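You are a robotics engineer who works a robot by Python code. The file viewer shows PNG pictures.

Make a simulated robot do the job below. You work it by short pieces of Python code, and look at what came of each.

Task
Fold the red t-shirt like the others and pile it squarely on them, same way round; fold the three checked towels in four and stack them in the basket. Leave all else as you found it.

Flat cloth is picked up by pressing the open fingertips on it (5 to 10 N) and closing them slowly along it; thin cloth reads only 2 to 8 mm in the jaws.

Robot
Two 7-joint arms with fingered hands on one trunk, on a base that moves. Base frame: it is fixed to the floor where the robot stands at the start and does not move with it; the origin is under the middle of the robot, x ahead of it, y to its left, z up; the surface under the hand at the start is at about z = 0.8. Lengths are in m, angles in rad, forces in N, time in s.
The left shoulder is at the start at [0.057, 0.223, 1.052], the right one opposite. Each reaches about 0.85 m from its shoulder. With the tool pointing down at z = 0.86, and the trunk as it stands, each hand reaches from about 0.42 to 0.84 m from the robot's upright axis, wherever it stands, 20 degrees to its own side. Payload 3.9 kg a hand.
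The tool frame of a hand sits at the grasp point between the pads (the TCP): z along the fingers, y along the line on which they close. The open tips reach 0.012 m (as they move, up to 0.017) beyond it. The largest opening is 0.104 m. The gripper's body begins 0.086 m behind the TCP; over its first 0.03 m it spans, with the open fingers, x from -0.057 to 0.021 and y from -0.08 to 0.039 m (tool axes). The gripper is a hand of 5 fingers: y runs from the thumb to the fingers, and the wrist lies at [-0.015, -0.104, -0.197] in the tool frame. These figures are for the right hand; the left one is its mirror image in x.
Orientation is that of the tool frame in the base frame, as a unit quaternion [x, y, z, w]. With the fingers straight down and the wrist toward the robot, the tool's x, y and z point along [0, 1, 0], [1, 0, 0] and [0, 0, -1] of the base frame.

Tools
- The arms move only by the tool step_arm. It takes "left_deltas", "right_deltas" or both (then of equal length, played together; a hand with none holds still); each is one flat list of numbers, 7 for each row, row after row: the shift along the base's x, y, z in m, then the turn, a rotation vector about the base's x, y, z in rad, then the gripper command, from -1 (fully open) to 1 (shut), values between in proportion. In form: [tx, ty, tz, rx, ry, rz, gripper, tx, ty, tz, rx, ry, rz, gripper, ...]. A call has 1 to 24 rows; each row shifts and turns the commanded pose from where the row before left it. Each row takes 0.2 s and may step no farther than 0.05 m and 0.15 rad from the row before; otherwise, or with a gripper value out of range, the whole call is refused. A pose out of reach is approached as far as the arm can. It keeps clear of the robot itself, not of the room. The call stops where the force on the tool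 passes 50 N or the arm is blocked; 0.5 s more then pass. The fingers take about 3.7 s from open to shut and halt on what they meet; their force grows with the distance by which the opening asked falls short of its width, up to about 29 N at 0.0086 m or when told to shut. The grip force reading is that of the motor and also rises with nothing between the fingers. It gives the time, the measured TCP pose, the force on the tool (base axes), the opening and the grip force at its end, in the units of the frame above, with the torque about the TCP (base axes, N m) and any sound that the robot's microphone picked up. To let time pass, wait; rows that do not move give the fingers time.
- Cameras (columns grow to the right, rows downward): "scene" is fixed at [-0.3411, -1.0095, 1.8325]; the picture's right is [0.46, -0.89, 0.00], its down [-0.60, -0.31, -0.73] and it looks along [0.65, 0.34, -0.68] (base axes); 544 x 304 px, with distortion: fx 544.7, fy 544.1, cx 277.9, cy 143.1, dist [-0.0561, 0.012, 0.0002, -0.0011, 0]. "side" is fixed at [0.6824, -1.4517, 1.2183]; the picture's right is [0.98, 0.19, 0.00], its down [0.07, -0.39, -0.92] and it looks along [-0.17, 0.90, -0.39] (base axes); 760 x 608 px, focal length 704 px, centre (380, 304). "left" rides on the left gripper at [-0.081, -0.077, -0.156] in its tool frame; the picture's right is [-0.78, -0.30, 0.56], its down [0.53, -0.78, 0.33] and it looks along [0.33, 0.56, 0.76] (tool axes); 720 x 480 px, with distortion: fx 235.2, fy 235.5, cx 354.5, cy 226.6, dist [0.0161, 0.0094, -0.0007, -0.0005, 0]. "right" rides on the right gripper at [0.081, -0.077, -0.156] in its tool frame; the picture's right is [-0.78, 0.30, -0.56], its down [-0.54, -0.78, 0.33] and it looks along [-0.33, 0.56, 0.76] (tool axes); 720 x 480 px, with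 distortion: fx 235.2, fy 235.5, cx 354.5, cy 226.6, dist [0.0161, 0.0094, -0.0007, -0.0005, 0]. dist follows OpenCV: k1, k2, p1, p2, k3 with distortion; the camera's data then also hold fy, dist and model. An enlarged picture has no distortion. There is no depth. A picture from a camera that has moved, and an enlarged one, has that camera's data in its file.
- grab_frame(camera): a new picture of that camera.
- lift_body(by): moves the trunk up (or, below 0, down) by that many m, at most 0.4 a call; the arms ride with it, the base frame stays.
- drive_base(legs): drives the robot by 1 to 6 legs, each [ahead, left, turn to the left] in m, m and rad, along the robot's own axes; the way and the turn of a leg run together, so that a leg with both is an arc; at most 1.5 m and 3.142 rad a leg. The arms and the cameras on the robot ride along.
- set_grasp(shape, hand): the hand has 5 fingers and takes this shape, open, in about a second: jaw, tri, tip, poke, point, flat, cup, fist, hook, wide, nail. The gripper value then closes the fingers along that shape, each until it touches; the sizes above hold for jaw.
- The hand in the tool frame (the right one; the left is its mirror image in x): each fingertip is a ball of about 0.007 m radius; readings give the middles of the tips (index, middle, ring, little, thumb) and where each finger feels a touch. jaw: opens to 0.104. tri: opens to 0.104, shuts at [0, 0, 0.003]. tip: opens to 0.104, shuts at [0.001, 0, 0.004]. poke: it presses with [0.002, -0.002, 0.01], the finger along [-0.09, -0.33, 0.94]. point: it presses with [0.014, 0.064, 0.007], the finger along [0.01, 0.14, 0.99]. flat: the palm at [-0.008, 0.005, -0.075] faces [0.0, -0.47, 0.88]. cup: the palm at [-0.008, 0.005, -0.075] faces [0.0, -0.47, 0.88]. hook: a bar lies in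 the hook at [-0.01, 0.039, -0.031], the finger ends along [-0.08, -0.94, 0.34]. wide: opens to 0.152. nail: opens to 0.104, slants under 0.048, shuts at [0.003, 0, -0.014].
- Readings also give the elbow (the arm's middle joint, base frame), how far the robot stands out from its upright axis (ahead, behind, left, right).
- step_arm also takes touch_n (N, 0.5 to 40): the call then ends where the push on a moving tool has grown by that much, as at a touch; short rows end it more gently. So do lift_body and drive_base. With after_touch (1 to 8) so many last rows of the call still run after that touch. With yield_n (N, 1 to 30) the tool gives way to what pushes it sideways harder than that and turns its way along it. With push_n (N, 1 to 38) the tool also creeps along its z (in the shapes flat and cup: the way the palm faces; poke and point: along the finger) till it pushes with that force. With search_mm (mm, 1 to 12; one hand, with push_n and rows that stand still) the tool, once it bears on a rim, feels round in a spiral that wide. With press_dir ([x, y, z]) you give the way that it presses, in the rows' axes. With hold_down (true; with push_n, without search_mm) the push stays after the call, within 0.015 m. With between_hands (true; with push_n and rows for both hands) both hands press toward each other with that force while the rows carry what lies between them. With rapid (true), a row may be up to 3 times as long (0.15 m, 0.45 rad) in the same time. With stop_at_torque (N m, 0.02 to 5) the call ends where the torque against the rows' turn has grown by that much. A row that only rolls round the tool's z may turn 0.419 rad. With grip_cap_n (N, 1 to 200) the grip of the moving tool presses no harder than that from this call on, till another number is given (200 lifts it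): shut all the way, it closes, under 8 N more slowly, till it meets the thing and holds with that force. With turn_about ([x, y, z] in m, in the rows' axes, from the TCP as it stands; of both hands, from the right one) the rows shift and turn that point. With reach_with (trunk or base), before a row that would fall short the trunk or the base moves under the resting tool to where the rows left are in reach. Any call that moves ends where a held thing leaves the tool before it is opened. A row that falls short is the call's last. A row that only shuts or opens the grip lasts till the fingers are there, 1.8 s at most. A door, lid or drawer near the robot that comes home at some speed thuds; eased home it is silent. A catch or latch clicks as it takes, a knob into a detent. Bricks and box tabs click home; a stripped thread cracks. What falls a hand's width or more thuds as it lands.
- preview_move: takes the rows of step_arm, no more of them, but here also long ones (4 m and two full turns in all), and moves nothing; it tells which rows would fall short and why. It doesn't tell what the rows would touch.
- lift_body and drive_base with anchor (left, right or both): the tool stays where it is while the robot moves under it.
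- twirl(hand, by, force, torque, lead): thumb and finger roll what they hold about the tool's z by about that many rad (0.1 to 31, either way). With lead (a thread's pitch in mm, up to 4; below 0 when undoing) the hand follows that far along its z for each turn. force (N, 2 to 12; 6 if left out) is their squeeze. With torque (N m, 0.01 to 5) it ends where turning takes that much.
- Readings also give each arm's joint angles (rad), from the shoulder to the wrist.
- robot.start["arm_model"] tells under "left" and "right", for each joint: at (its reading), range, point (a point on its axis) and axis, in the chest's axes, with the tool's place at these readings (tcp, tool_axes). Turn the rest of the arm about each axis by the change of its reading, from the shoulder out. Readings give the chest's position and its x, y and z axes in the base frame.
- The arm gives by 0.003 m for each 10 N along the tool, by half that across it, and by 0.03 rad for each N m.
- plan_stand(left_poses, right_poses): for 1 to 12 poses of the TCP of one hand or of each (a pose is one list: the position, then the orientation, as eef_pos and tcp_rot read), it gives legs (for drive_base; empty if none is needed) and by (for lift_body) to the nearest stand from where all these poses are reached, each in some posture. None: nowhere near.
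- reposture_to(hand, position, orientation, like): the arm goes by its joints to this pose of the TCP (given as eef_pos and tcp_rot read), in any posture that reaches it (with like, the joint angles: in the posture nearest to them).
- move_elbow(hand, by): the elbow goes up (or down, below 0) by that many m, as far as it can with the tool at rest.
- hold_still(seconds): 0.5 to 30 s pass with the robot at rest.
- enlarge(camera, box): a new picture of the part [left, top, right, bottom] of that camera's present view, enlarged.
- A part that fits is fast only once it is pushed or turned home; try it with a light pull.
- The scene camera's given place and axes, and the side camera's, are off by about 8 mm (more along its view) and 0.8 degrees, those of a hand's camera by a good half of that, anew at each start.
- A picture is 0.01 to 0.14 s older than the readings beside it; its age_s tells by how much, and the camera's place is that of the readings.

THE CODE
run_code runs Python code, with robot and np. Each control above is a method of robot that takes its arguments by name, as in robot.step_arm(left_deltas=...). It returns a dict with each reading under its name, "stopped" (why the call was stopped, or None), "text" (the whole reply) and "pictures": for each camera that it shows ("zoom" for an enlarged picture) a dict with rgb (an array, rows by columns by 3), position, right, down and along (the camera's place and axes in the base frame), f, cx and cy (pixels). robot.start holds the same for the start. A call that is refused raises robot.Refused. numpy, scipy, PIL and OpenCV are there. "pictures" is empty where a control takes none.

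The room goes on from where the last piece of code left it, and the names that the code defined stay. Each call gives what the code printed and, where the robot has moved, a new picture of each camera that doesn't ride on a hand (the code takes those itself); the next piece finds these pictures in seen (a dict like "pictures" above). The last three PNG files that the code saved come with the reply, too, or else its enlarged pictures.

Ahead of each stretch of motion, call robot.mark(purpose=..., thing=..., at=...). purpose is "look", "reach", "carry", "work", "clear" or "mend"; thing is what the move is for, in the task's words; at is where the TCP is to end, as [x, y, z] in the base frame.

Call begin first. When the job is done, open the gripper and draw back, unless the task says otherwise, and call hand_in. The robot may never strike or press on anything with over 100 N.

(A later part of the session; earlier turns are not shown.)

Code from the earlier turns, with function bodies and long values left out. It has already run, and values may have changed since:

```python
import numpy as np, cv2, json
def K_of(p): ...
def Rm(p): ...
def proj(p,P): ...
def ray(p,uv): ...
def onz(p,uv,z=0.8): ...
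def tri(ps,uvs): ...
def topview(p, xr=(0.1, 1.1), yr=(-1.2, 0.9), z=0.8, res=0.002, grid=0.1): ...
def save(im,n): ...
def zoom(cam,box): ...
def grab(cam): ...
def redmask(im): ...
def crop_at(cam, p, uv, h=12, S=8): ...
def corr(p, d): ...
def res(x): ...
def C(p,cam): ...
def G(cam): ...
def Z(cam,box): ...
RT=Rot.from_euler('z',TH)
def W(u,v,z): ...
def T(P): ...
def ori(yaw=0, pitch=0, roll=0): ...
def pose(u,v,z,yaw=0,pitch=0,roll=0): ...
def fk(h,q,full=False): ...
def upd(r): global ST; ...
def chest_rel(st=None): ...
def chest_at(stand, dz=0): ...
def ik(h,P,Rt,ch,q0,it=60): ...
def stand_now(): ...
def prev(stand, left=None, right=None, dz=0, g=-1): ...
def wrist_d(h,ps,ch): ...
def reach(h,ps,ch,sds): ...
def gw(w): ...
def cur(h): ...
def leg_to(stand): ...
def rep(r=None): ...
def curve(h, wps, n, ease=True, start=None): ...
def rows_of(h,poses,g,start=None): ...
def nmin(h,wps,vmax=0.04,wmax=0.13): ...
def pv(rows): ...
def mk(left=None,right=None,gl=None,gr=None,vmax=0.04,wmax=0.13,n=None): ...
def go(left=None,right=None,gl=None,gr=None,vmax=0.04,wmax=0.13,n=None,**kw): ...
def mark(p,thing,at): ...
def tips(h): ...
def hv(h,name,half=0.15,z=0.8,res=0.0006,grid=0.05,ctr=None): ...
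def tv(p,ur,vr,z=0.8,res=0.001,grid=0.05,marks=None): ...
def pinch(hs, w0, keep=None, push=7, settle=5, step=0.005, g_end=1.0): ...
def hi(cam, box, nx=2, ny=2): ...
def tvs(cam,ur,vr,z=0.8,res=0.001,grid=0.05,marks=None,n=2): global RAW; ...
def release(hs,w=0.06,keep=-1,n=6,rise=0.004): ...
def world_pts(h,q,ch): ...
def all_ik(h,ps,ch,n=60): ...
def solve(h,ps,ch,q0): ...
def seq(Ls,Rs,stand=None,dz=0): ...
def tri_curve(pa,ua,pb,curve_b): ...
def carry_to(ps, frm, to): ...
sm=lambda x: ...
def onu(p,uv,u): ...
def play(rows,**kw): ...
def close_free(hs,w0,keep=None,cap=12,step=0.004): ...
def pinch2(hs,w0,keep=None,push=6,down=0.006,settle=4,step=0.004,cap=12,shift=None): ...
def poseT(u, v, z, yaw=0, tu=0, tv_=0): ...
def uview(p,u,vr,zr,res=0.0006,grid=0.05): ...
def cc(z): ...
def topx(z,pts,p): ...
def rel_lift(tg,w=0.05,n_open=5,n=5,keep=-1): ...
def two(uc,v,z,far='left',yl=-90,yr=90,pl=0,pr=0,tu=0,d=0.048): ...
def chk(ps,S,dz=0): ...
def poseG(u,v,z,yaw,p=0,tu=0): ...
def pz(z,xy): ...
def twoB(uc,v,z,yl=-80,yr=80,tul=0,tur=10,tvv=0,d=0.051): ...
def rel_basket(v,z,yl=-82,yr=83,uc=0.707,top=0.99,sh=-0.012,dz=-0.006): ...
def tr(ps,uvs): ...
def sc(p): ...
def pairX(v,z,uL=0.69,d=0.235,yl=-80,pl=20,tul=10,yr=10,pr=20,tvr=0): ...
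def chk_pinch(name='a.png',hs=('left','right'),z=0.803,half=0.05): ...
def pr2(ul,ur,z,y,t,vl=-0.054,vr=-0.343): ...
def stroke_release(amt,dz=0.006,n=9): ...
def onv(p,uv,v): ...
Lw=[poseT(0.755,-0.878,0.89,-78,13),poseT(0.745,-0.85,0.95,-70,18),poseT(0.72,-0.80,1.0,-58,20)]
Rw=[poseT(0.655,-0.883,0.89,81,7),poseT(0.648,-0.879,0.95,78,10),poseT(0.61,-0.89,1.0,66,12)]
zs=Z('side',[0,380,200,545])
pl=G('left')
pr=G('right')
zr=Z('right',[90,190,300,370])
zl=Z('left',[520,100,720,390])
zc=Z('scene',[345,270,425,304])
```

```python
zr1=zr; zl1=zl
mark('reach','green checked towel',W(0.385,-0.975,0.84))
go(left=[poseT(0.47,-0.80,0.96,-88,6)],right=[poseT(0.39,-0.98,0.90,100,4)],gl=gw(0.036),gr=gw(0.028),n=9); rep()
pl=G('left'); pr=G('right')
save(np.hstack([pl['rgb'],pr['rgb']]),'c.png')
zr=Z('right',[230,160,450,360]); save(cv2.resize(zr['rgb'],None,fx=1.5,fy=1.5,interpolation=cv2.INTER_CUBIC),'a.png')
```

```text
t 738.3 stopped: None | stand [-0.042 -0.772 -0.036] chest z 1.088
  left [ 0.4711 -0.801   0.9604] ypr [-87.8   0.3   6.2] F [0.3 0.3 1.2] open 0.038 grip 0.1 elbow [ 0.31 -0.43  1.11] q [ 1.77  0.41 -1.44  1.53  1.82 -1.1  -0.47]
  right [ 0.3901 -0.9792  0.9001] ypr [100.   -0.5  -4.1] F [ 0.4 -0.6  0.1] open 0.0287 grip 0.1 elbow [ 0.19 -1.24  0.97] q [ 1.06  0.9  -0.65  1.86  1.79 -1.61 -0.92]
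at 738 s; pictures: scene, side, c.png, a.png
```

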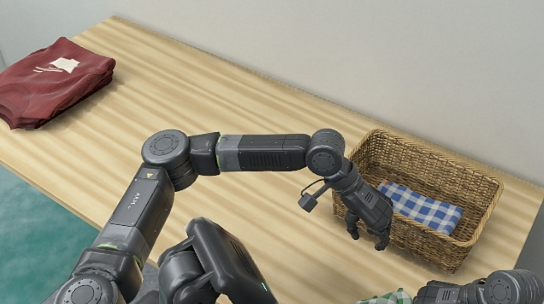

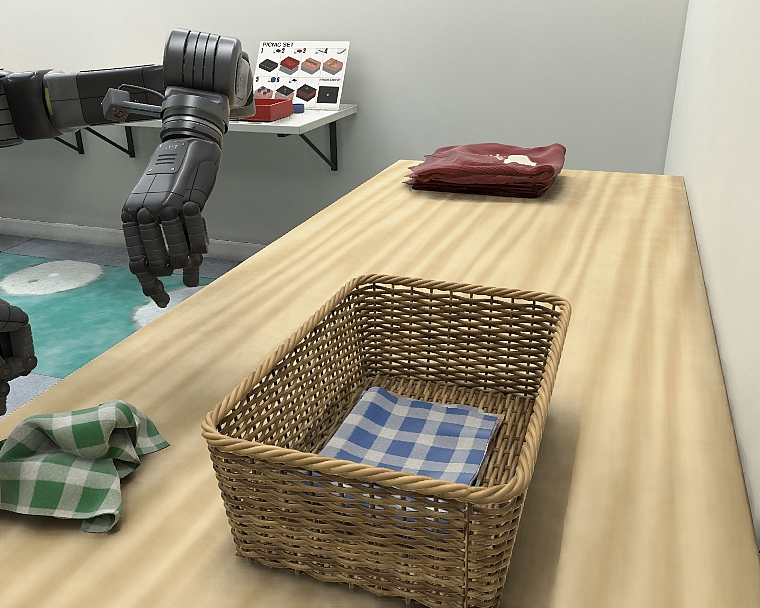

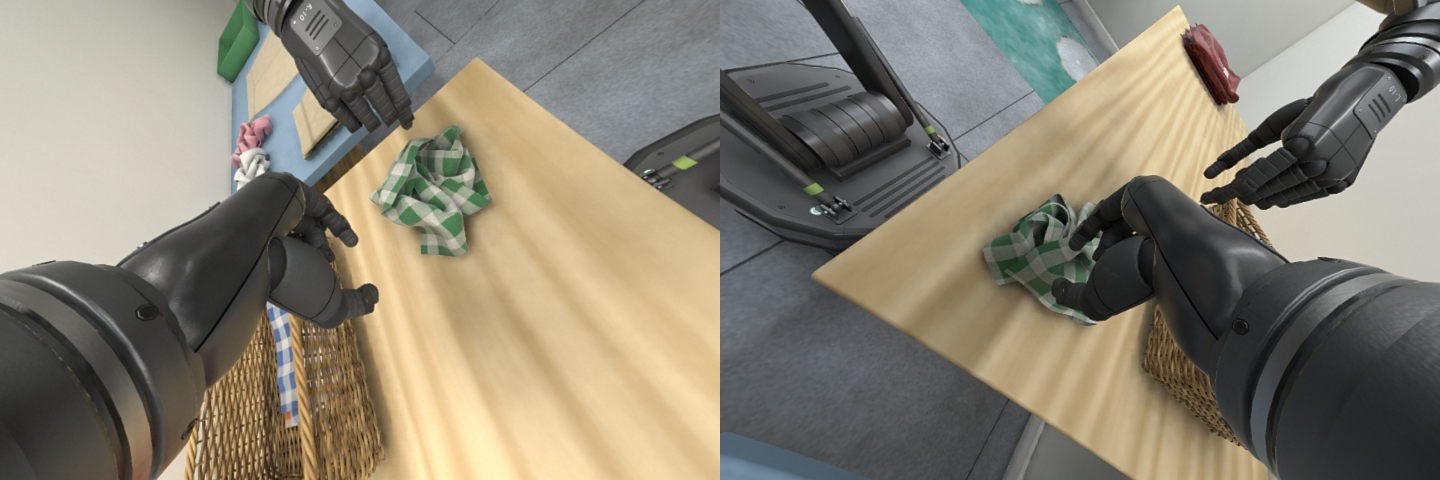

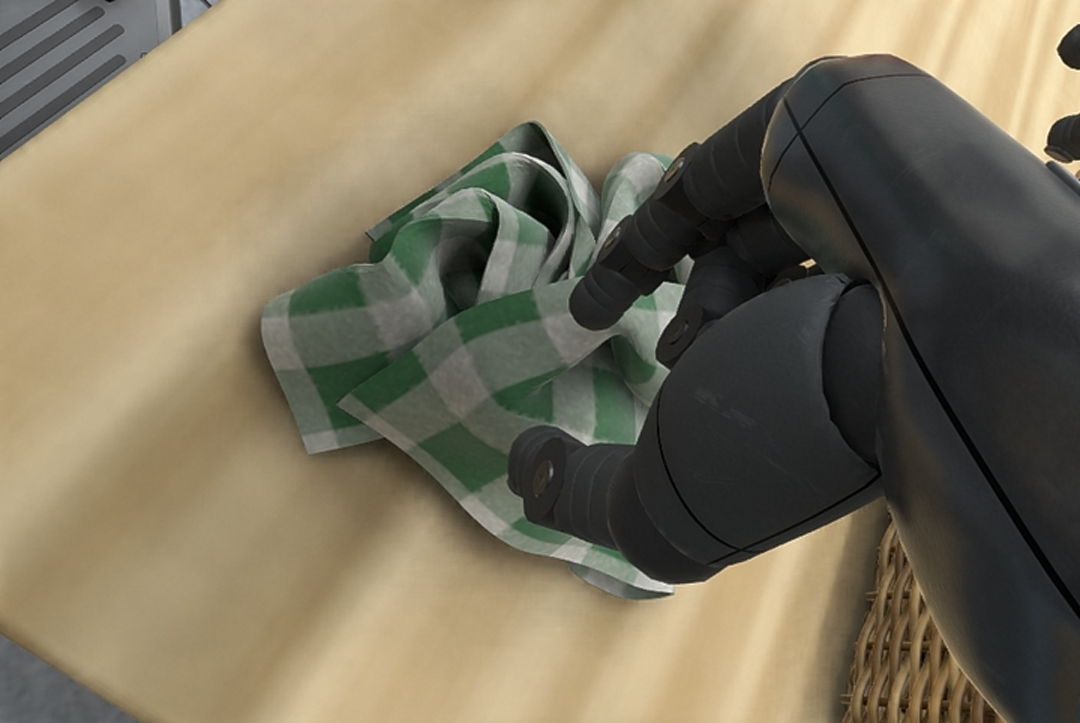

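```python
a=lambda p:(p[0]/1.6,p[1]/1.6); b=lambda p:(p[0]/1.5,p[1]/1.5)
for nm,p1,p2 in [('Q',(387,646),(337,404)),('S',(386,709),(307,454)),('U',(305,408),(366,233)),('Qlong1',(441,557),(412,348)),('Qlong2',(467,510),(452,320)),('Qlong3',(550,438),(532,289)),('Qshort1',(535,622),(418,443)),('Qin',(480,590),(440,390)),('Sflap',(197,615),(262,325)),('Shump',(325,497),(364,265)),('Sin',(392,655),(330,420))]:
    print(nm,tr([zr1,zr],[a(p1),b(p2)]))
zl=Z('left',[360,110,510,270]); save(cv2.resize(zl['rgb'],None,fx=1.6,fy=1.6,interpolation=cv2.INTER_CUBIC),'a.png')
```

```text
Q (array([ 0.3692, -0.9827,  0.8047]), array([5.4, 3.7]))
S (array([ 0.3733, -0.9968,  0.7957]), array([5.3, 3.7]))
U (array([ 0.3434, -0.9288,  0.7956]), array([5.6, 3.4]))
Qlong1 (array([ 0.3716, -0.964 ,  0.8274]), array([5.7, 3.9]))
Qlong2 (array([ 0.3728, -0.9546,  0.8389]), array([4.3, 3. ]))
Qlong3 (array([ 0.3815, -0.9403,  0.8581]), array([4.9, 3.5]))
Qshort1 (array([ 0.3954, -0.9791,  0.8129]), array([7.4, 5.7]))
Qin (array([ 0.3809, -0.9718,  0.8363]), array([1.6, 1.2]))
Sflap (array([ 0.3371, -0.9743,  0.7924]), array([0.8, 0.5]))
Shump (array([ 0.3478, -0.9507,  0.8199]), array([11.4,  7. ]))
Sin (array([ 0.372 , -0.9851,  0.797 ]), array([4.4, 3.1]))
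at 738 s; pictures: a.png
```

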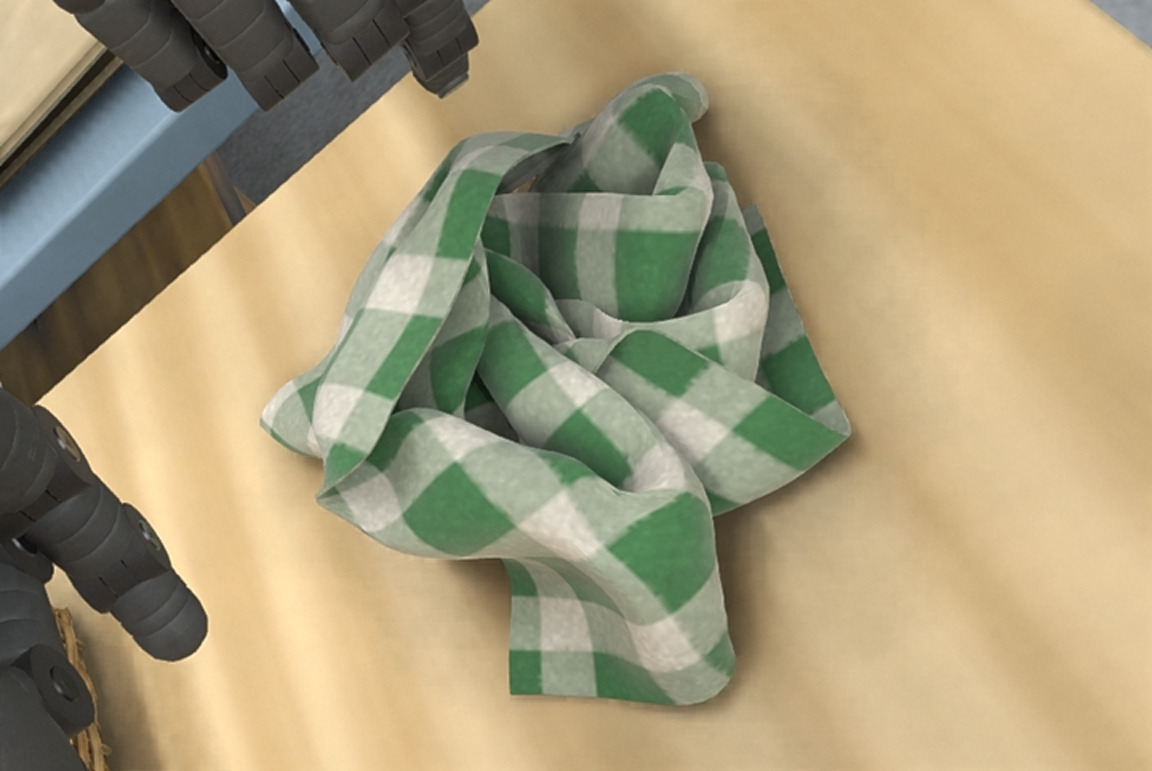

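```python
a=lambda p:(p[0]/1.6,p[1]/1.6); c=lambda p:(p[0]/1.4,p[1]/1.4)
for nm,p1,p2 in [('P',(510,693),(697,490)),('s1',(541,694),(729,507)),('s2',(597,697),(790,540)),('s3',(665,703),(884,599)),('l1',(511,650),(713,462)),('l2',(512,596),(733,435)),('in',(592,652),(810,508))]:
    print(nm,tr([zl,zl1],[a(p1),c(p2)]), np.round(T(onz(zl,a(p1),0.803))[0],4))
psd=G('side'); zs=Z('side',[0,380,200,545]); print(tr([zl,zs],[a((510,693)),(627,241)]),tr([zl,zs],[a((597,697)),(566,160)]))
save(tv(zl,(0.39,0.51),(-0.90,-0.78),0.804,0.0002,0.02),'a.png')
```

```text
P (array([ 0.4704, -0.8476,  0.7995]), array([3.5, 3.9])) [ 0.4678 -0.8467  0.803 ]
s1 (array([ 0.4624, -0.8427,  0.7999]), array([3.6, 4.3])) [ 0.4599 -0.842   0.803 ]
s2 (array([ 0.4488, -0.834 ,  0.8004]), array([3.8, 4.7])) [ 0.4466 -0.8337  0.803 ]
s3 (array([ 0.4311, -0.8202,  0.8124]), array([3. , 4.3])) [ 0.4318 -0.8237  0.803 ]
l1 (array([ 0.4648, -0.8585,  0.7998]), array([4.1, 4.7])) [ 0.462  -0.8578  0.803 ]
l2 (array([ 0.4559, -0.8678,  0.8095]), array([6.9, 8.4])) [ 0.4547 -0.872   0.803 ]
in (array([ 0.4432, -0.8449,  0.8029]), array([2.7, 3.6])) [ 0.4421 -0.8453  0.803 ]
(array([ 0.4692, -0.8454,  0.8033]), array([4.3, 7.5])) (array([ 0.4431, -0.8296,  0.8154]), array([1.4, 2. ]))
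at 738 s; pictures: a.png
```

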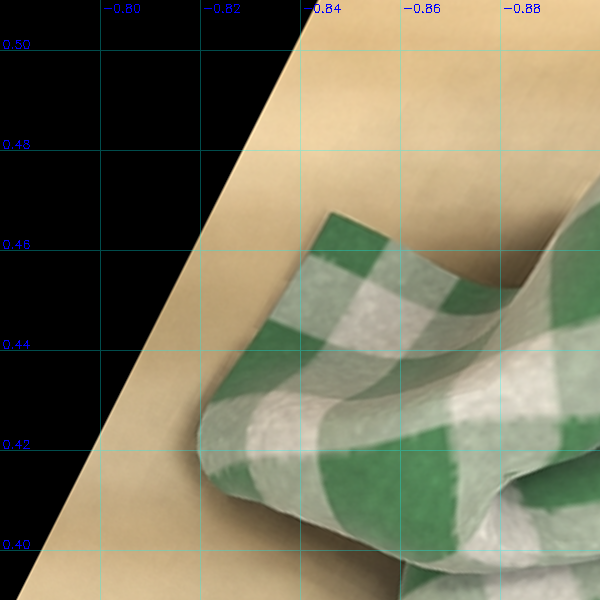

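```python
L=pose(0.440,-0.8405,0.842,-32,0)
mark('reach','green checked towel',pose(0.44,-0.84,0.812,-32))
go(left=[pose(0.447,-0.825,0.90,-52,0),L],gl=gw(0.028),n=10); rep()
chk_pinch('a.png',hs=('left',),z=0.804); save(Z('side',[40,340,220,484])['rgb'],'b.png')
```

```text
t 740.7 stopped: None | stand [-0.042 -0.772 -0.036] chest z 1.0863
  left [ 0.4391 -0.8404  0.8413] ypr [-32.5  -0.1  -0.2] F [0.8 0.5 1.1] open 0.0264 grip 0.0 elbow [ 0.32 -0.47  1.09] q [ 1.72  0.29 -1.73  1.83  0.97 -1.09  1.16]
  right [ 0.3901 -0.9792  0.9003] ypr [100.   -0.5  -4.1] F [ 0.3 -0.6  0. ] open 0.0287 grip 0.0 elbow [ 0.19 -1.24  0.97] q [ 1.07  0.9  -0.65  1.87  1.79 -1.61 -0.92]
at 741 s; pictures: scene, side, a.png, b.png
```

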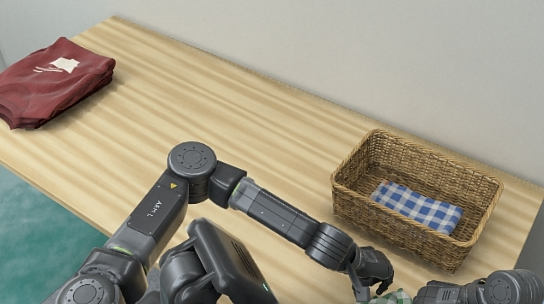

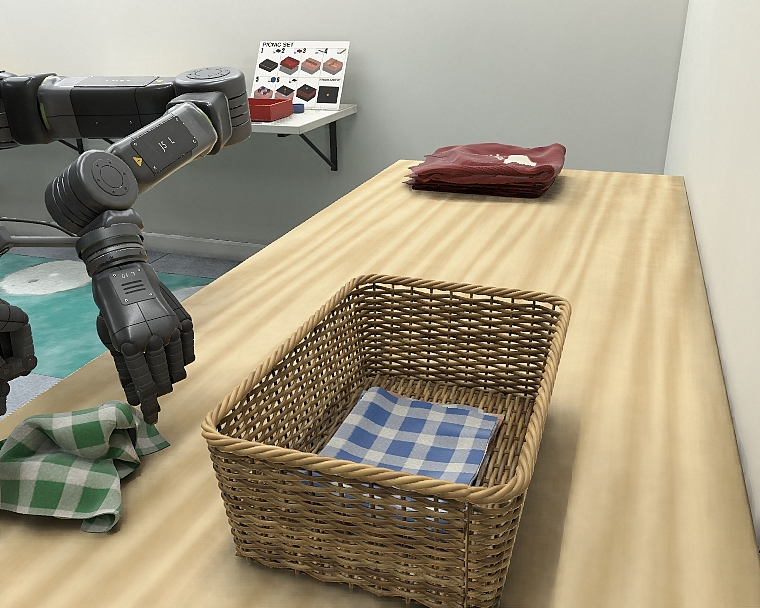

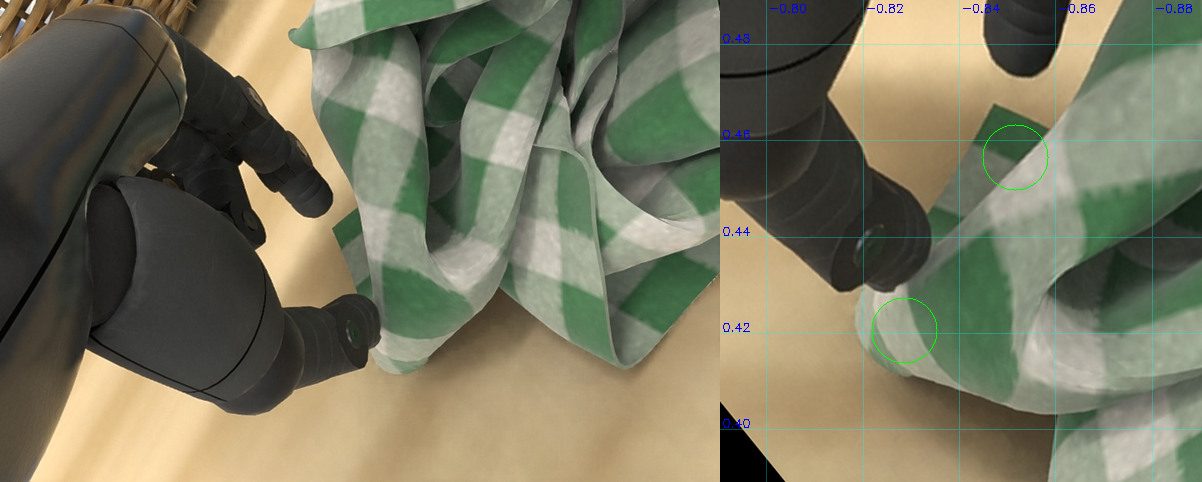

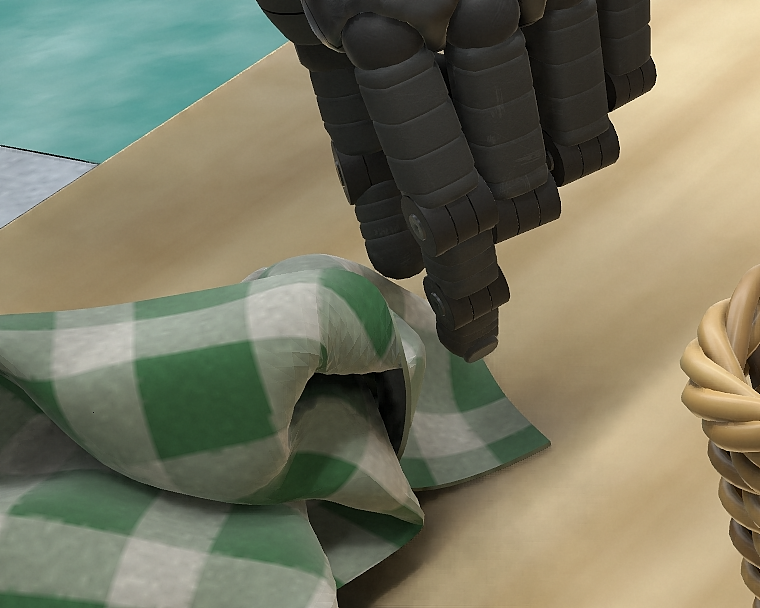

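```python
go(left=[pose(0.441,-0.8415,0.819,-32,-0.5)],gl=gw(0.028),n=4); rep()
save(Z('side',[80,360,220,472])['rgb'],'c.png')
pinch2(('left',),{'left':0.028},{'left':1},push=7,down=0.005,cap=11)
chk_pinch('a.png',hs=('left',),z=0.804); save(Z('side',[80,360,220,472])['rgb'],'b.png')
```

```text
t 742.0 stopped: None | stand [-0.042 -0.772 -0.036] chest z 1.0863
  left [ 0.4414 -0.8409  0.8192] ypr [-32.   -0.2  -0.2] F [0.4 0.7 1.4] open 0.0264 grip 0.0 elbow [ 0.33 -0.48  1.07] q [ 1.68  0.28 -1.75  1.8   0.92 -1.07  1.17]
  right [ 0.39   -0.9792  0.9002] ypr [100.   -0.5  -4.1] F [ 0.4 -0.5  0.1] open 0.0287 grip 0.0 elbow [ 0.19 -1.24  0.97] q [ 1.07  0.9  -0.65  1.87  1.79 -1.61 -0.92]
t 743.5 stopped: None | stand [-0.042 -0.772 -0.036] chest z 1.0864
  left [ 0.4414 -0.8414  0.8139] ypr [-32.1  -0.3  -0.1] F [1.2 1.2 6.6] open 0.0264 grip 0.0 elbow [ 0.33 -0.48  1.07] q [ 1.67  0.28 -1.75  1.8   0.91 -1.07  1.17]
  right [ 0.3901 -0.9792  0.9   ] ypr [100.   -0.5  -4.1] F [ 0.5 -0.5  0.1] open 0.0287 grip 0.0 elbow [ 0.19 -1.24  0.97] q [ 1.07  0.9  -0.65  1.86  1.79 -1.61 -0.92]
t 746.0 stopped: None | stand [-0.042 -0.772 -0.036] chest z 1.0864
  left [ 0.4517 -0.8479  0.8104] ypr [-32.   -0.   -0.1] F [-1.2  1.4  7.1] open 0.0096 grip 11.1 elbow [ 0.33 -0.48  1.06] q [ 1.66  0.26 -1.75  1.74  0.91 -1.05  1.14]
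  right [ 0.3896 -0.9791  0.9005] ypr [100.   -0.5  -4.1] F [ 0.4 -0.7  0. ] open 0.0287 grip 0.1 elbow [ 0.19 -1.24  0.97] q [ 1.07  0.9  -0.65  1.86  1.79 -1.61 -0.92]
at 746 s; pictures: scene, side, c.png, a.png, b.png
```

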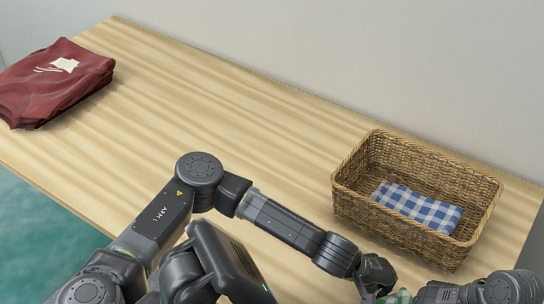

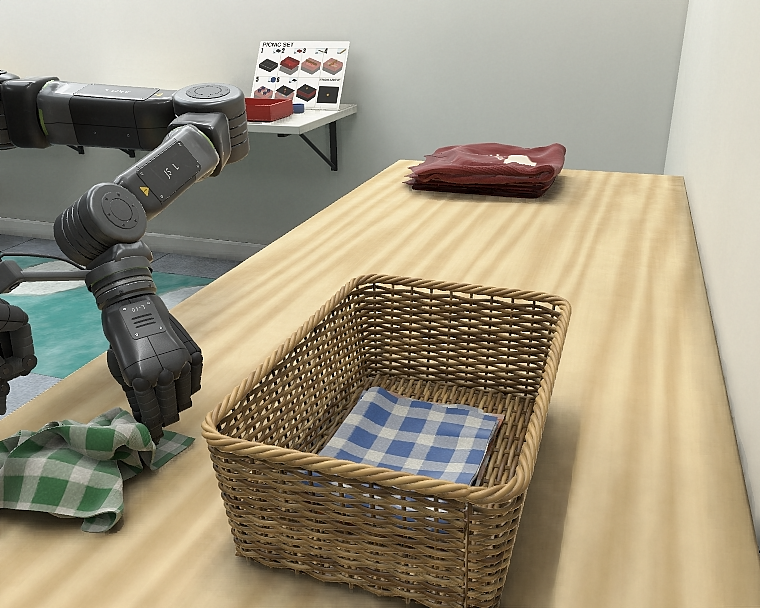

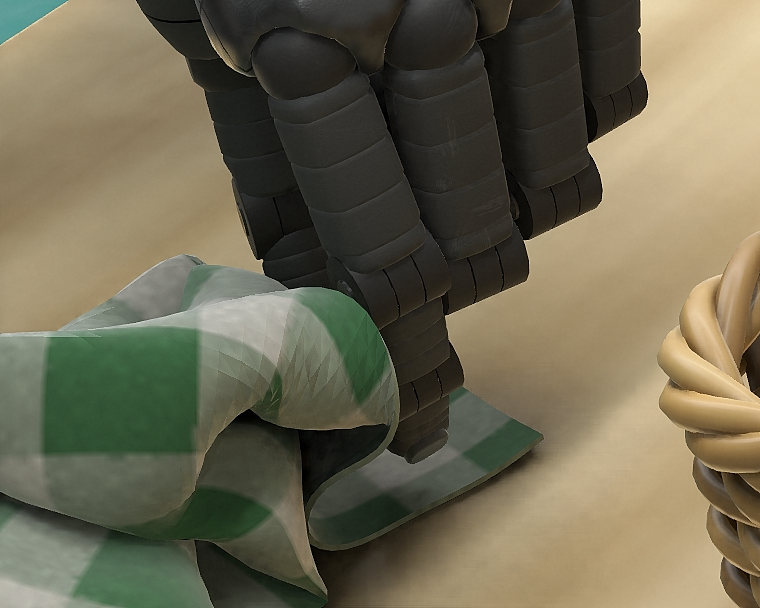

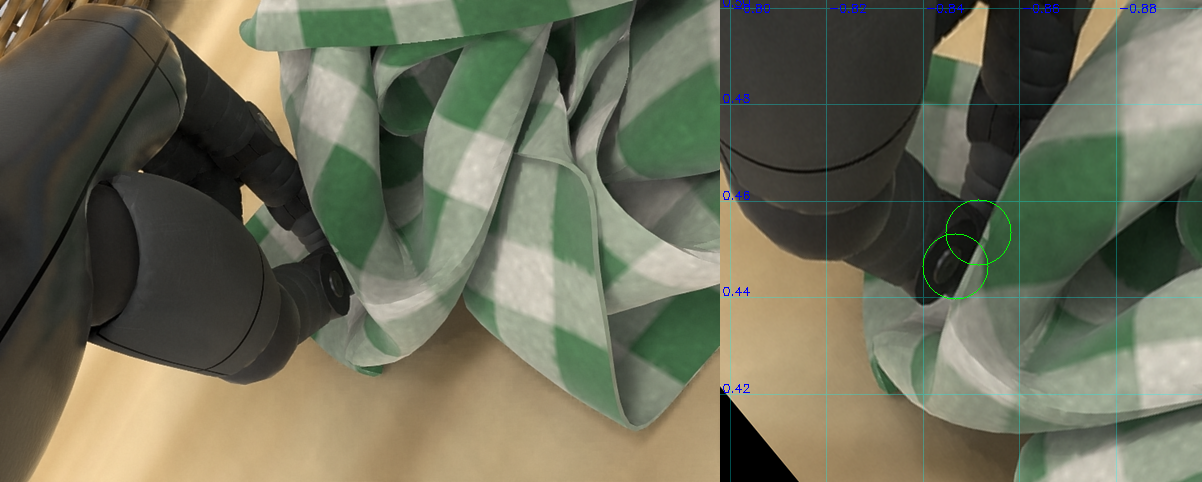

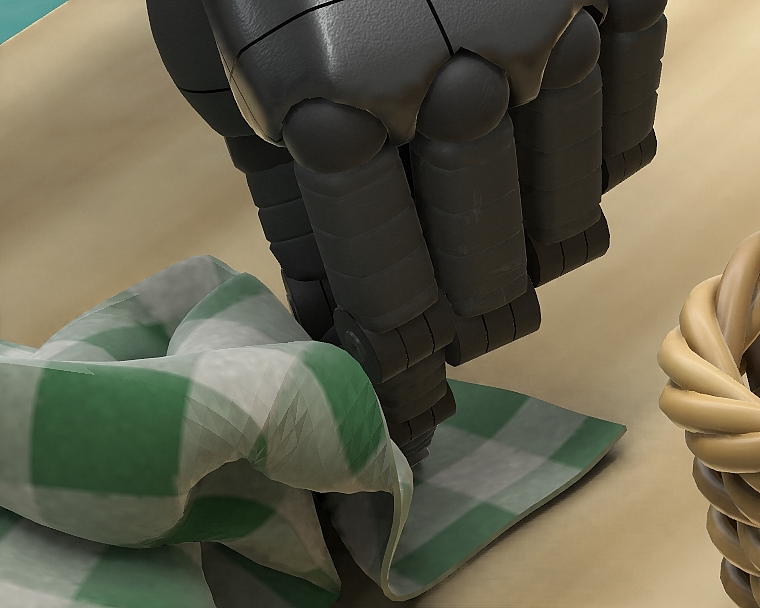

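```python
go(left=[pose(0.453,-0.843,0.832,-32,0)],n=4); rep()
chk_pinch('a.png',hs=('left',),z=0.804); save(Z('side',[80,360,220,472])['rgb'],'b.png')
```

```text
!! stopped in row 4 (left hand): the held thing left the tool; the commanded pose is now the measured one []
t 746.8 stopped: stopped in row 4 (left hand): the held thing left the tool; the commanded pose is now the measured one | stand [-0.042 -0.772 -0.036] chest z 1.0863
  left [ 0.452  -0.8431  0.826 ] ypr [-32.   -0.2  -0.2] F [0.5 0.8 1. ] open 0.0017 grip 0.1 elbow [ 0.33 -0.48  1.07] q [ 1.68  0.27 -1.73  1.76  0.94 -1.07  1.13]
  right [ 0.39   -0.9792  0.9005] ypr [100.   -0.5  -4.1] F [ 0.3 -0.5  0.1] open 0.0287 grip 0.1 elbow [ 0.19 -1.24  0.97] q [ 1.07  0.9  -0.65  1.87  1.79 -1.61 -0.92]
at 747 s; pictures: scene, side, a.png, b.png
```

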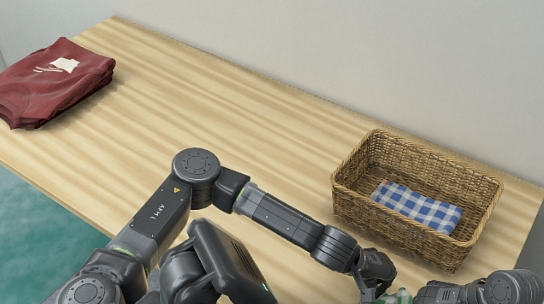

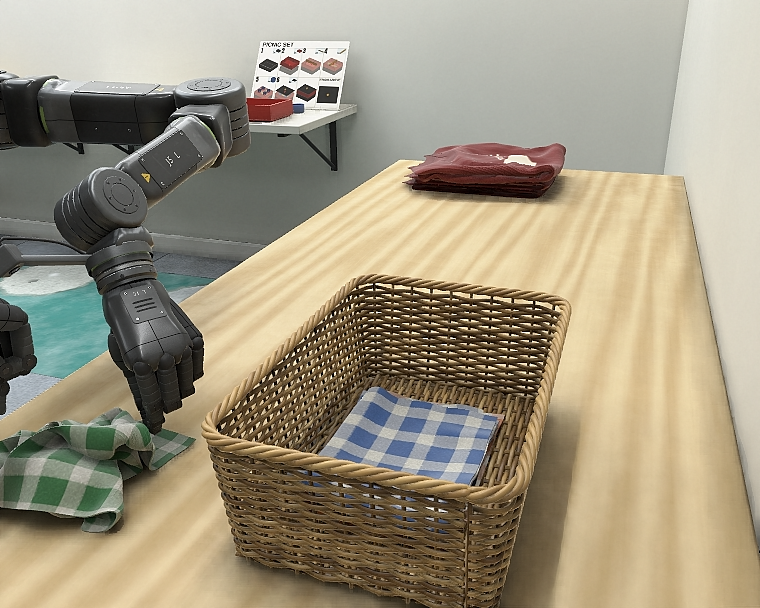

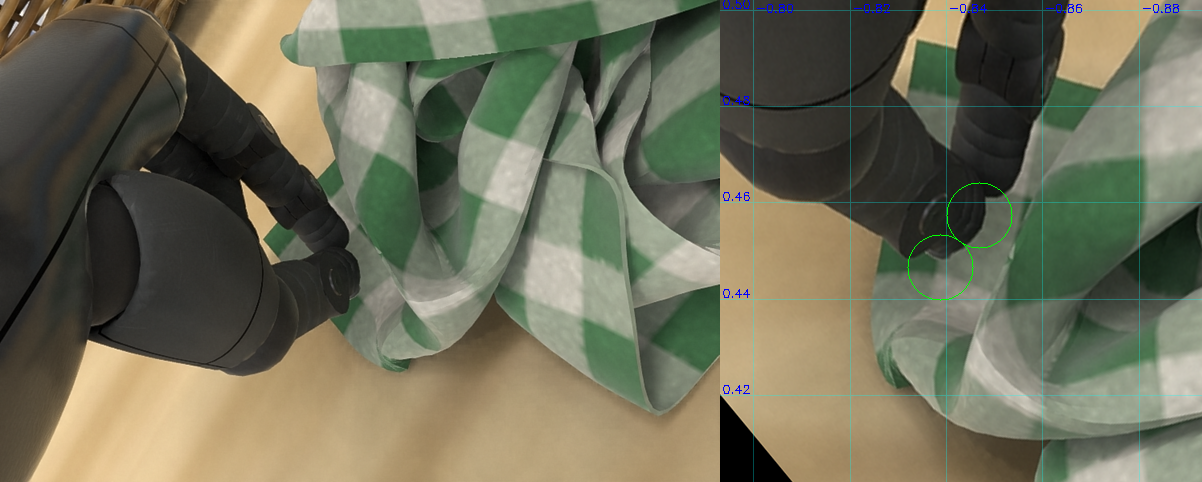

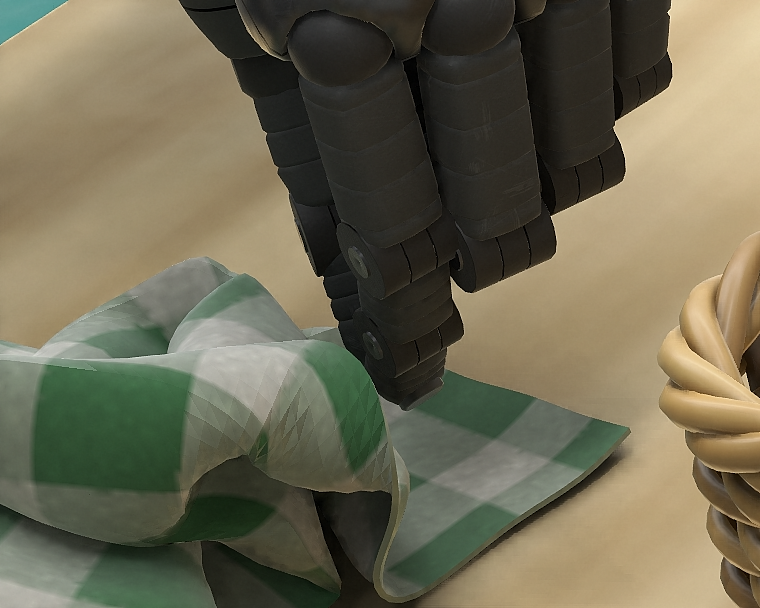

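```python
mark('mend','green checked towel',pose(0.4655,-0.8425,0.812,-11))
go(left=[pose(0.4655,-0.8425,0.823,-11,-0.7)],gl=gw(0.028),n=7); rep()
chk_pinch('a.png',hs=('left',),z=0.804); save(Z('side',[100,370,240,482])['rgb'],'b.png')
```

```text
t 748.5 stopped: None | stand [-0.042 -0.772 -0.036] chest z 1.0863
  left [ 0.465  -0.8431  0.8231] ypr [-10.9  -0.7  -0.2] F [0.5 0.8 1.2] open 0.0257 grip 0.1 elbow [ 0.33 -0.51  1.06] q [ 1.66  0.18 -1.71  1.7   0.87 -1.32  1.46]
  right [ 0.3901 -0.9792  0.9002] ypr [100.   -0.5  -4.1] F [ 0.3 -0.4  0.2] open 0.0287 grip 0.0 elbow [ 0.19 -1.24  0.97] q [ 1.07  0.9  -0.65  1.87  1.79 -1.61 -0.92]
at 749 s; pictures: scene, side, a.png, b.png
```

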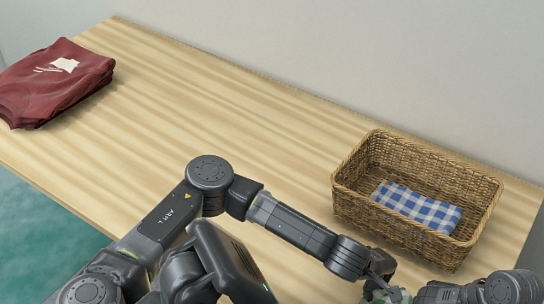

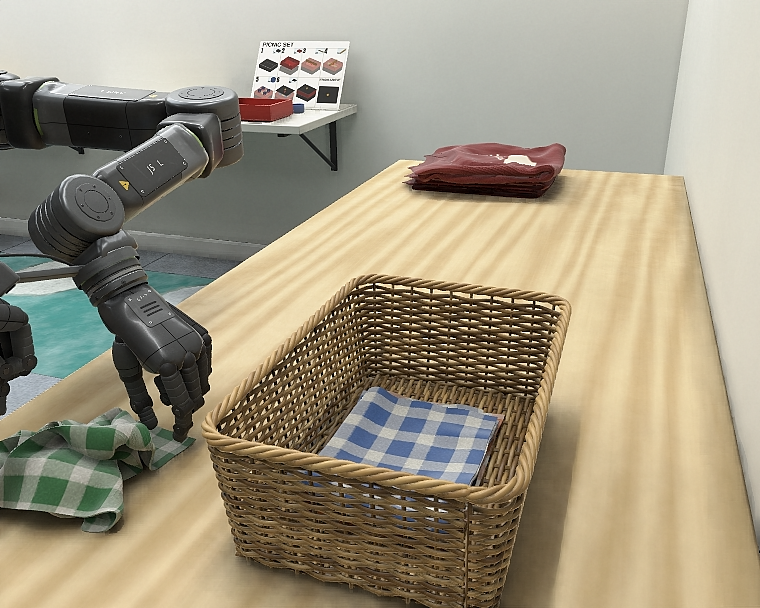

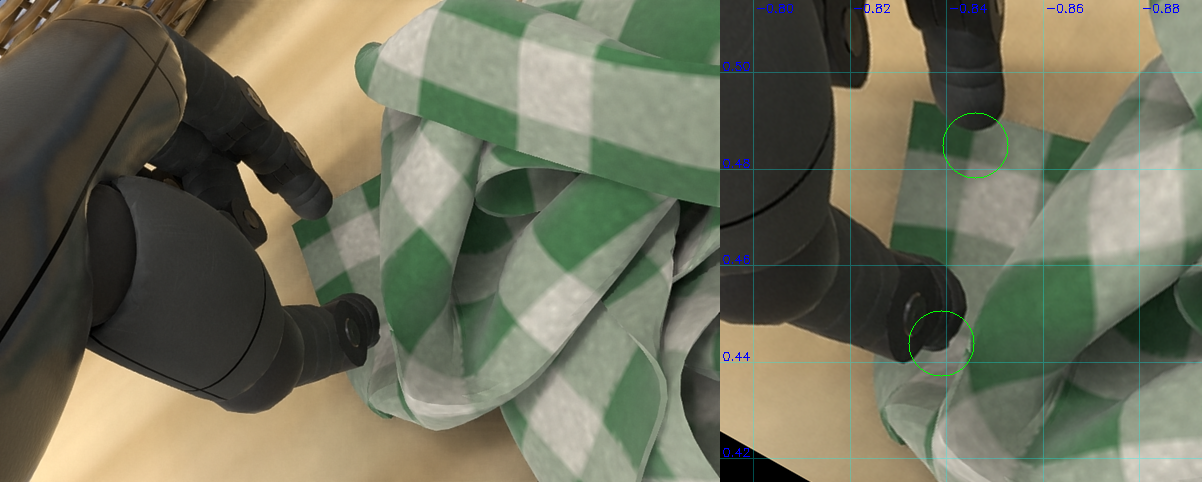

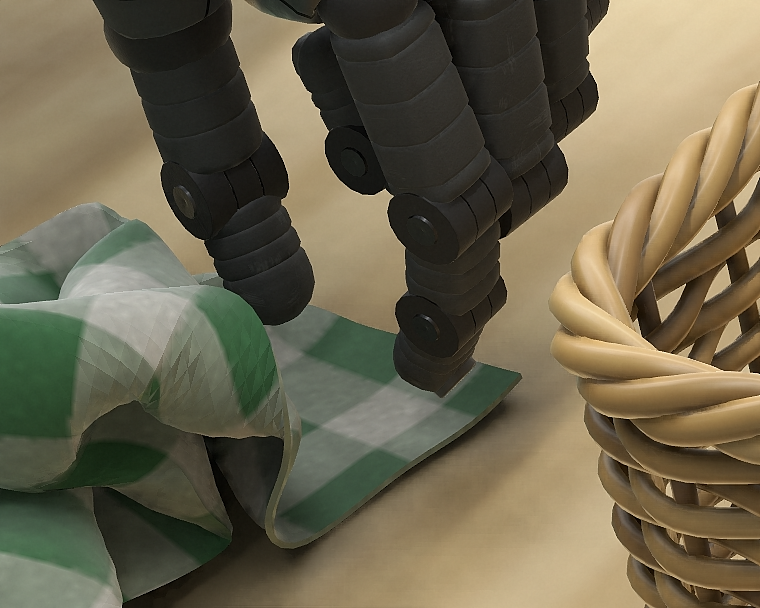

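```python
pinch2(('left',),{'left':0.028},{'left':1},push=7,down=0.009,cap=11,shift={'left':(-0.002,-0.001)})
chk_pinch('a.png',hs=('left',),z=0.804); save(Z('side',[100,370,240,482])['rgb'],'b.png')
```

```text
t 750.2 stopped: None | stand [-0.042 -0.772 -0.036] chest z 1.0864
  left [ 0.4637 -0.8438  0.8128] ypr [-11.   -0.4  -0.3] F [0.9 0.7 7.1] open 0.0277 grip 0.1 elbow [ 0.33 -0.51  1.06] q [ 1.64  0.18 -1.72  1.7   0.84 -1.31  1.47]
  right [ 0.3899 -0.9792  0.9001] ypr [100.   -0.5  -4.1] F [ 0.4 -0.5  0.2] open 0.0287 grip 0.1 elbow [ 0.19 -1.24  0.97] q [ 1.07  0.9  -0.65  1.86  1.79 -1.61 -0.92]
t 752.4 stopped: None | stand [-0.042 -0.772 -0.036] chest z 1.0864
  left [ 0.4747 -0.8464  0.8102] ypr [-11.   -0.8   0.1] F [-0.9  0.9  7. ] open 0.0116 grip 10.9 elbow [ 0.33 -0.52  1.06] q [ 1.63  0.16 -1.71  1.64  0.86 -1.29  1.44]
  right [ 0.3898 -0.9792  0.9006] ypr [100.   -0.5  -4.1] F [ 0.3 -0.6  0.2] open 0.0287 grip 0.0 elbow [ 0.19 -1.24  0.97] q [ 1.07  0.9  -0.65  1.86  1.79 -1.61 -0.92]
at 752 s; pictures: scene, side, a.png, b.png
```

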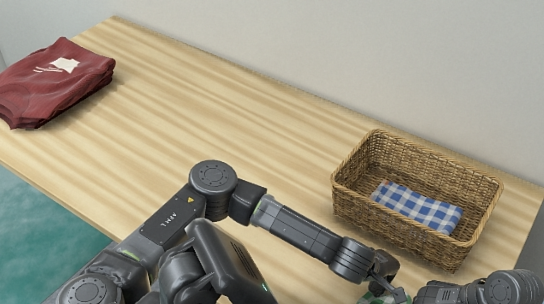

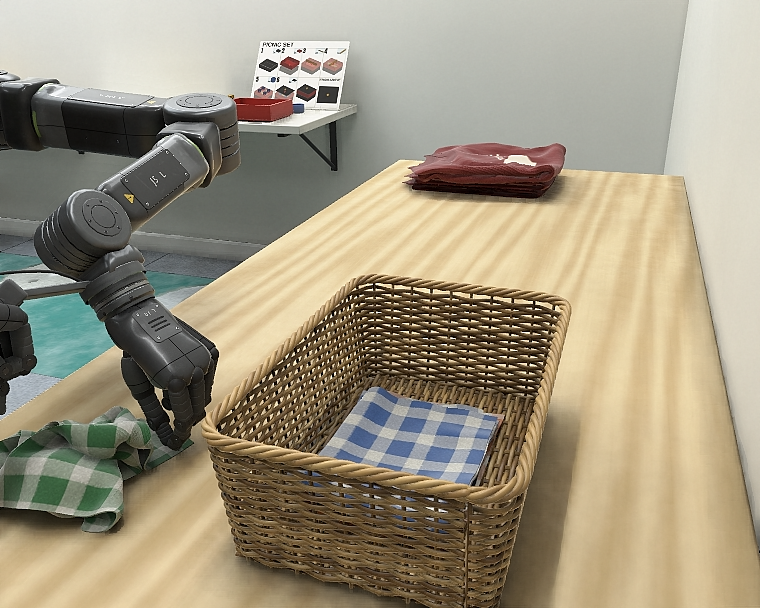

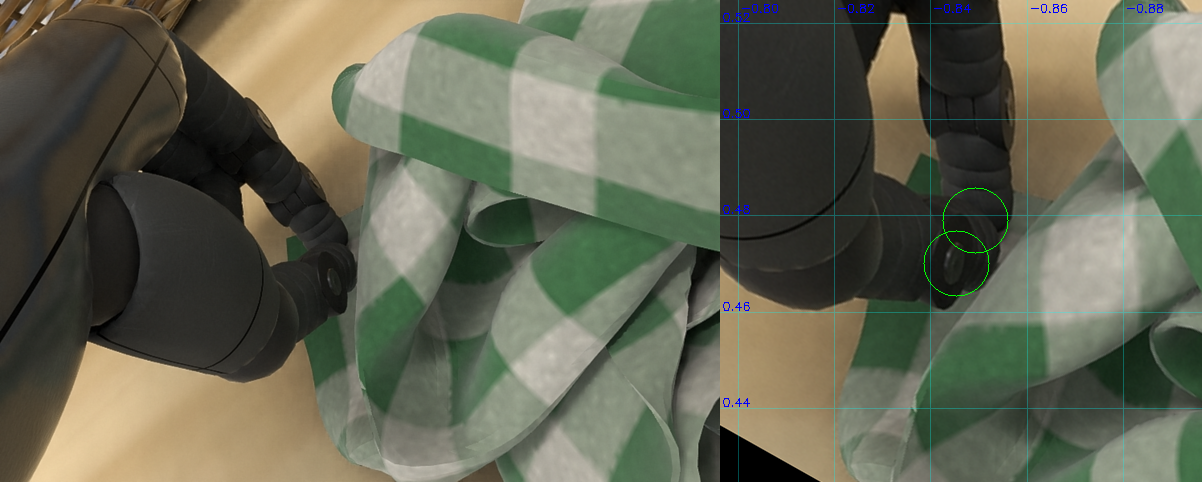

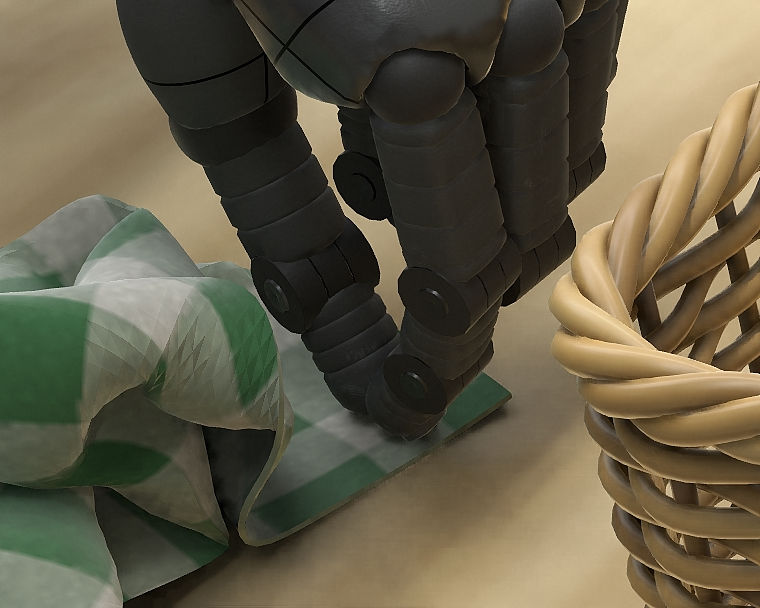

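```python
mark('mend','green checked towel',pose(0.495,-0.755,0.811,-11))
d=RT.apply([0.02,0.09,0]); n=10
rows={'left':np.array([list(d/n)+[0,0,0,1]]*n,float)}
print(pv(rows)); play(rows,push_n=5); rep()
chk_pinch('a.png',hs=('left',),z=0.804,half=0.08); save(Z('side',[60,340,260,500])['rgb'],'b.png'); save(G('right')['rgb'],'c.png')
```

```text
[]
t 754.9 stopped: None | stand [-0.042 -0.772 -0.036] chest z 1.0864
  left [ 0.4949 -0.7572  0.8104] ypr [-11.   -0.7  -0. ] F [ 0.7 -0.   5.1] open 0.0102 grip 11.8 elbow [ 0.31 -0.43  1.06] q [ 1.62  0.41 -1.7   1.76  0.85 -1.21  1.32]
  right [ 0.3898 -0.9792  0.9006] ypr [100.   -0.5  -4.1] F [ 0.4 -0.4  0.1] open 0.0287 grip 0.0 elbow [ 0.19 -1.24  0.97] q [ 1.07  0.9  -0.65  1.87  1.79 -1.61 -0.92]
at 755 s; pictures: scene, side, a.png, b.png, c.png
```

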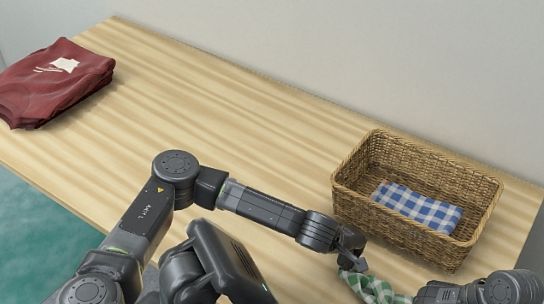

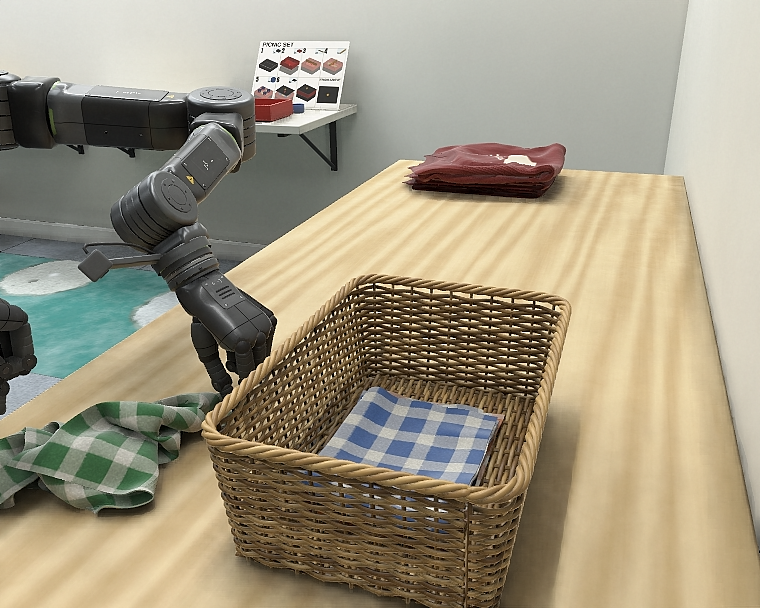

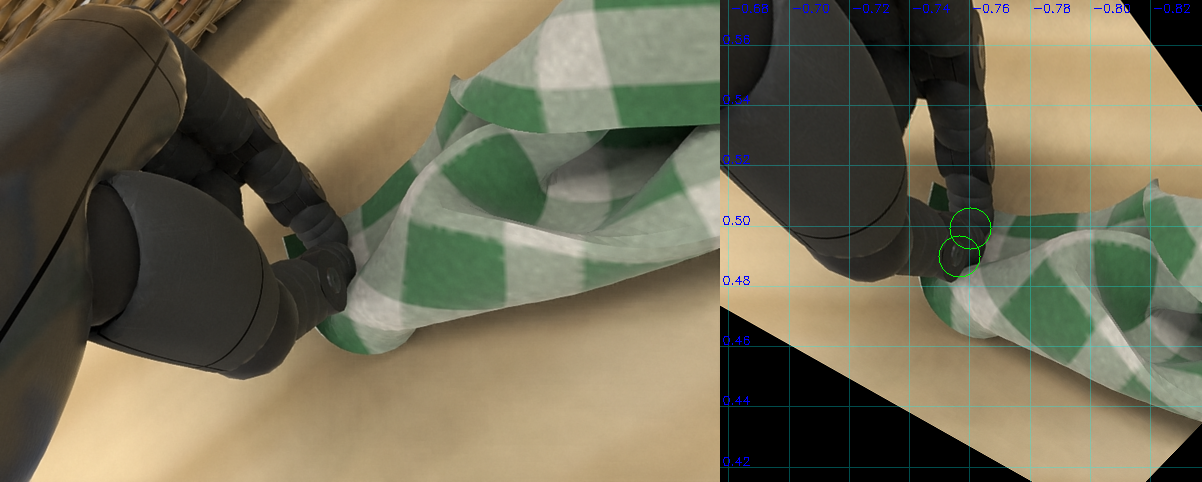

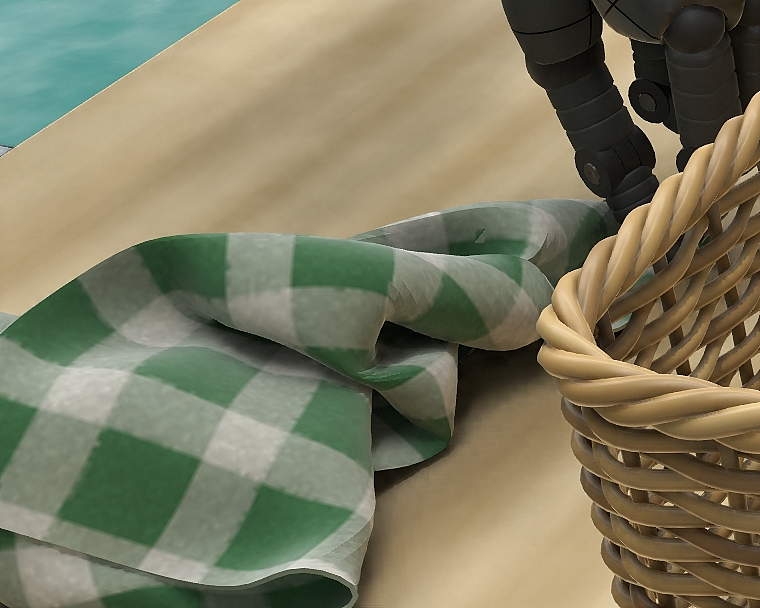

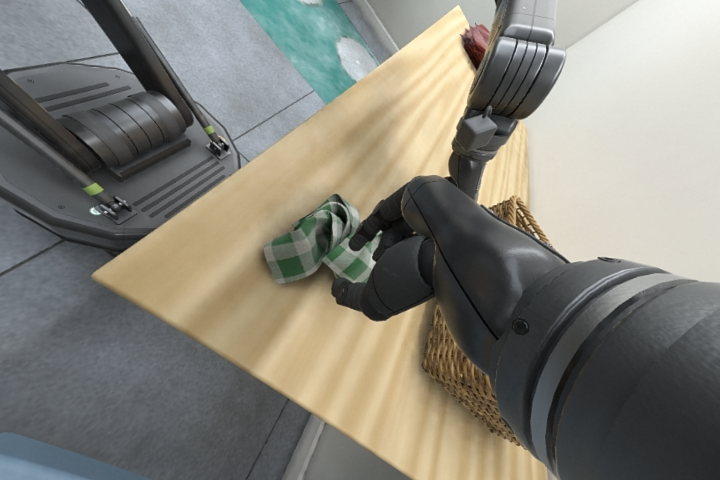

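```python
pl=G('left'); save(cv2.resize(pl['rgb'],None,fx=1.5,fy=1.5,interpolation=cv2.INTER_CUBIC),'a.png')
zr=Z('right',[240,170,420,320]); save(cv2.resize(zr['rgb'],None,fx=1.4,fy=1.4,interpolation=cv2.INTER_CUBIC),'b.png')
zs=Z('side',[0,370,240,550]); save(zs['rgb'],'c.png')
```

```text
at 755 s; pictures: a.png, b.png, c.png
```

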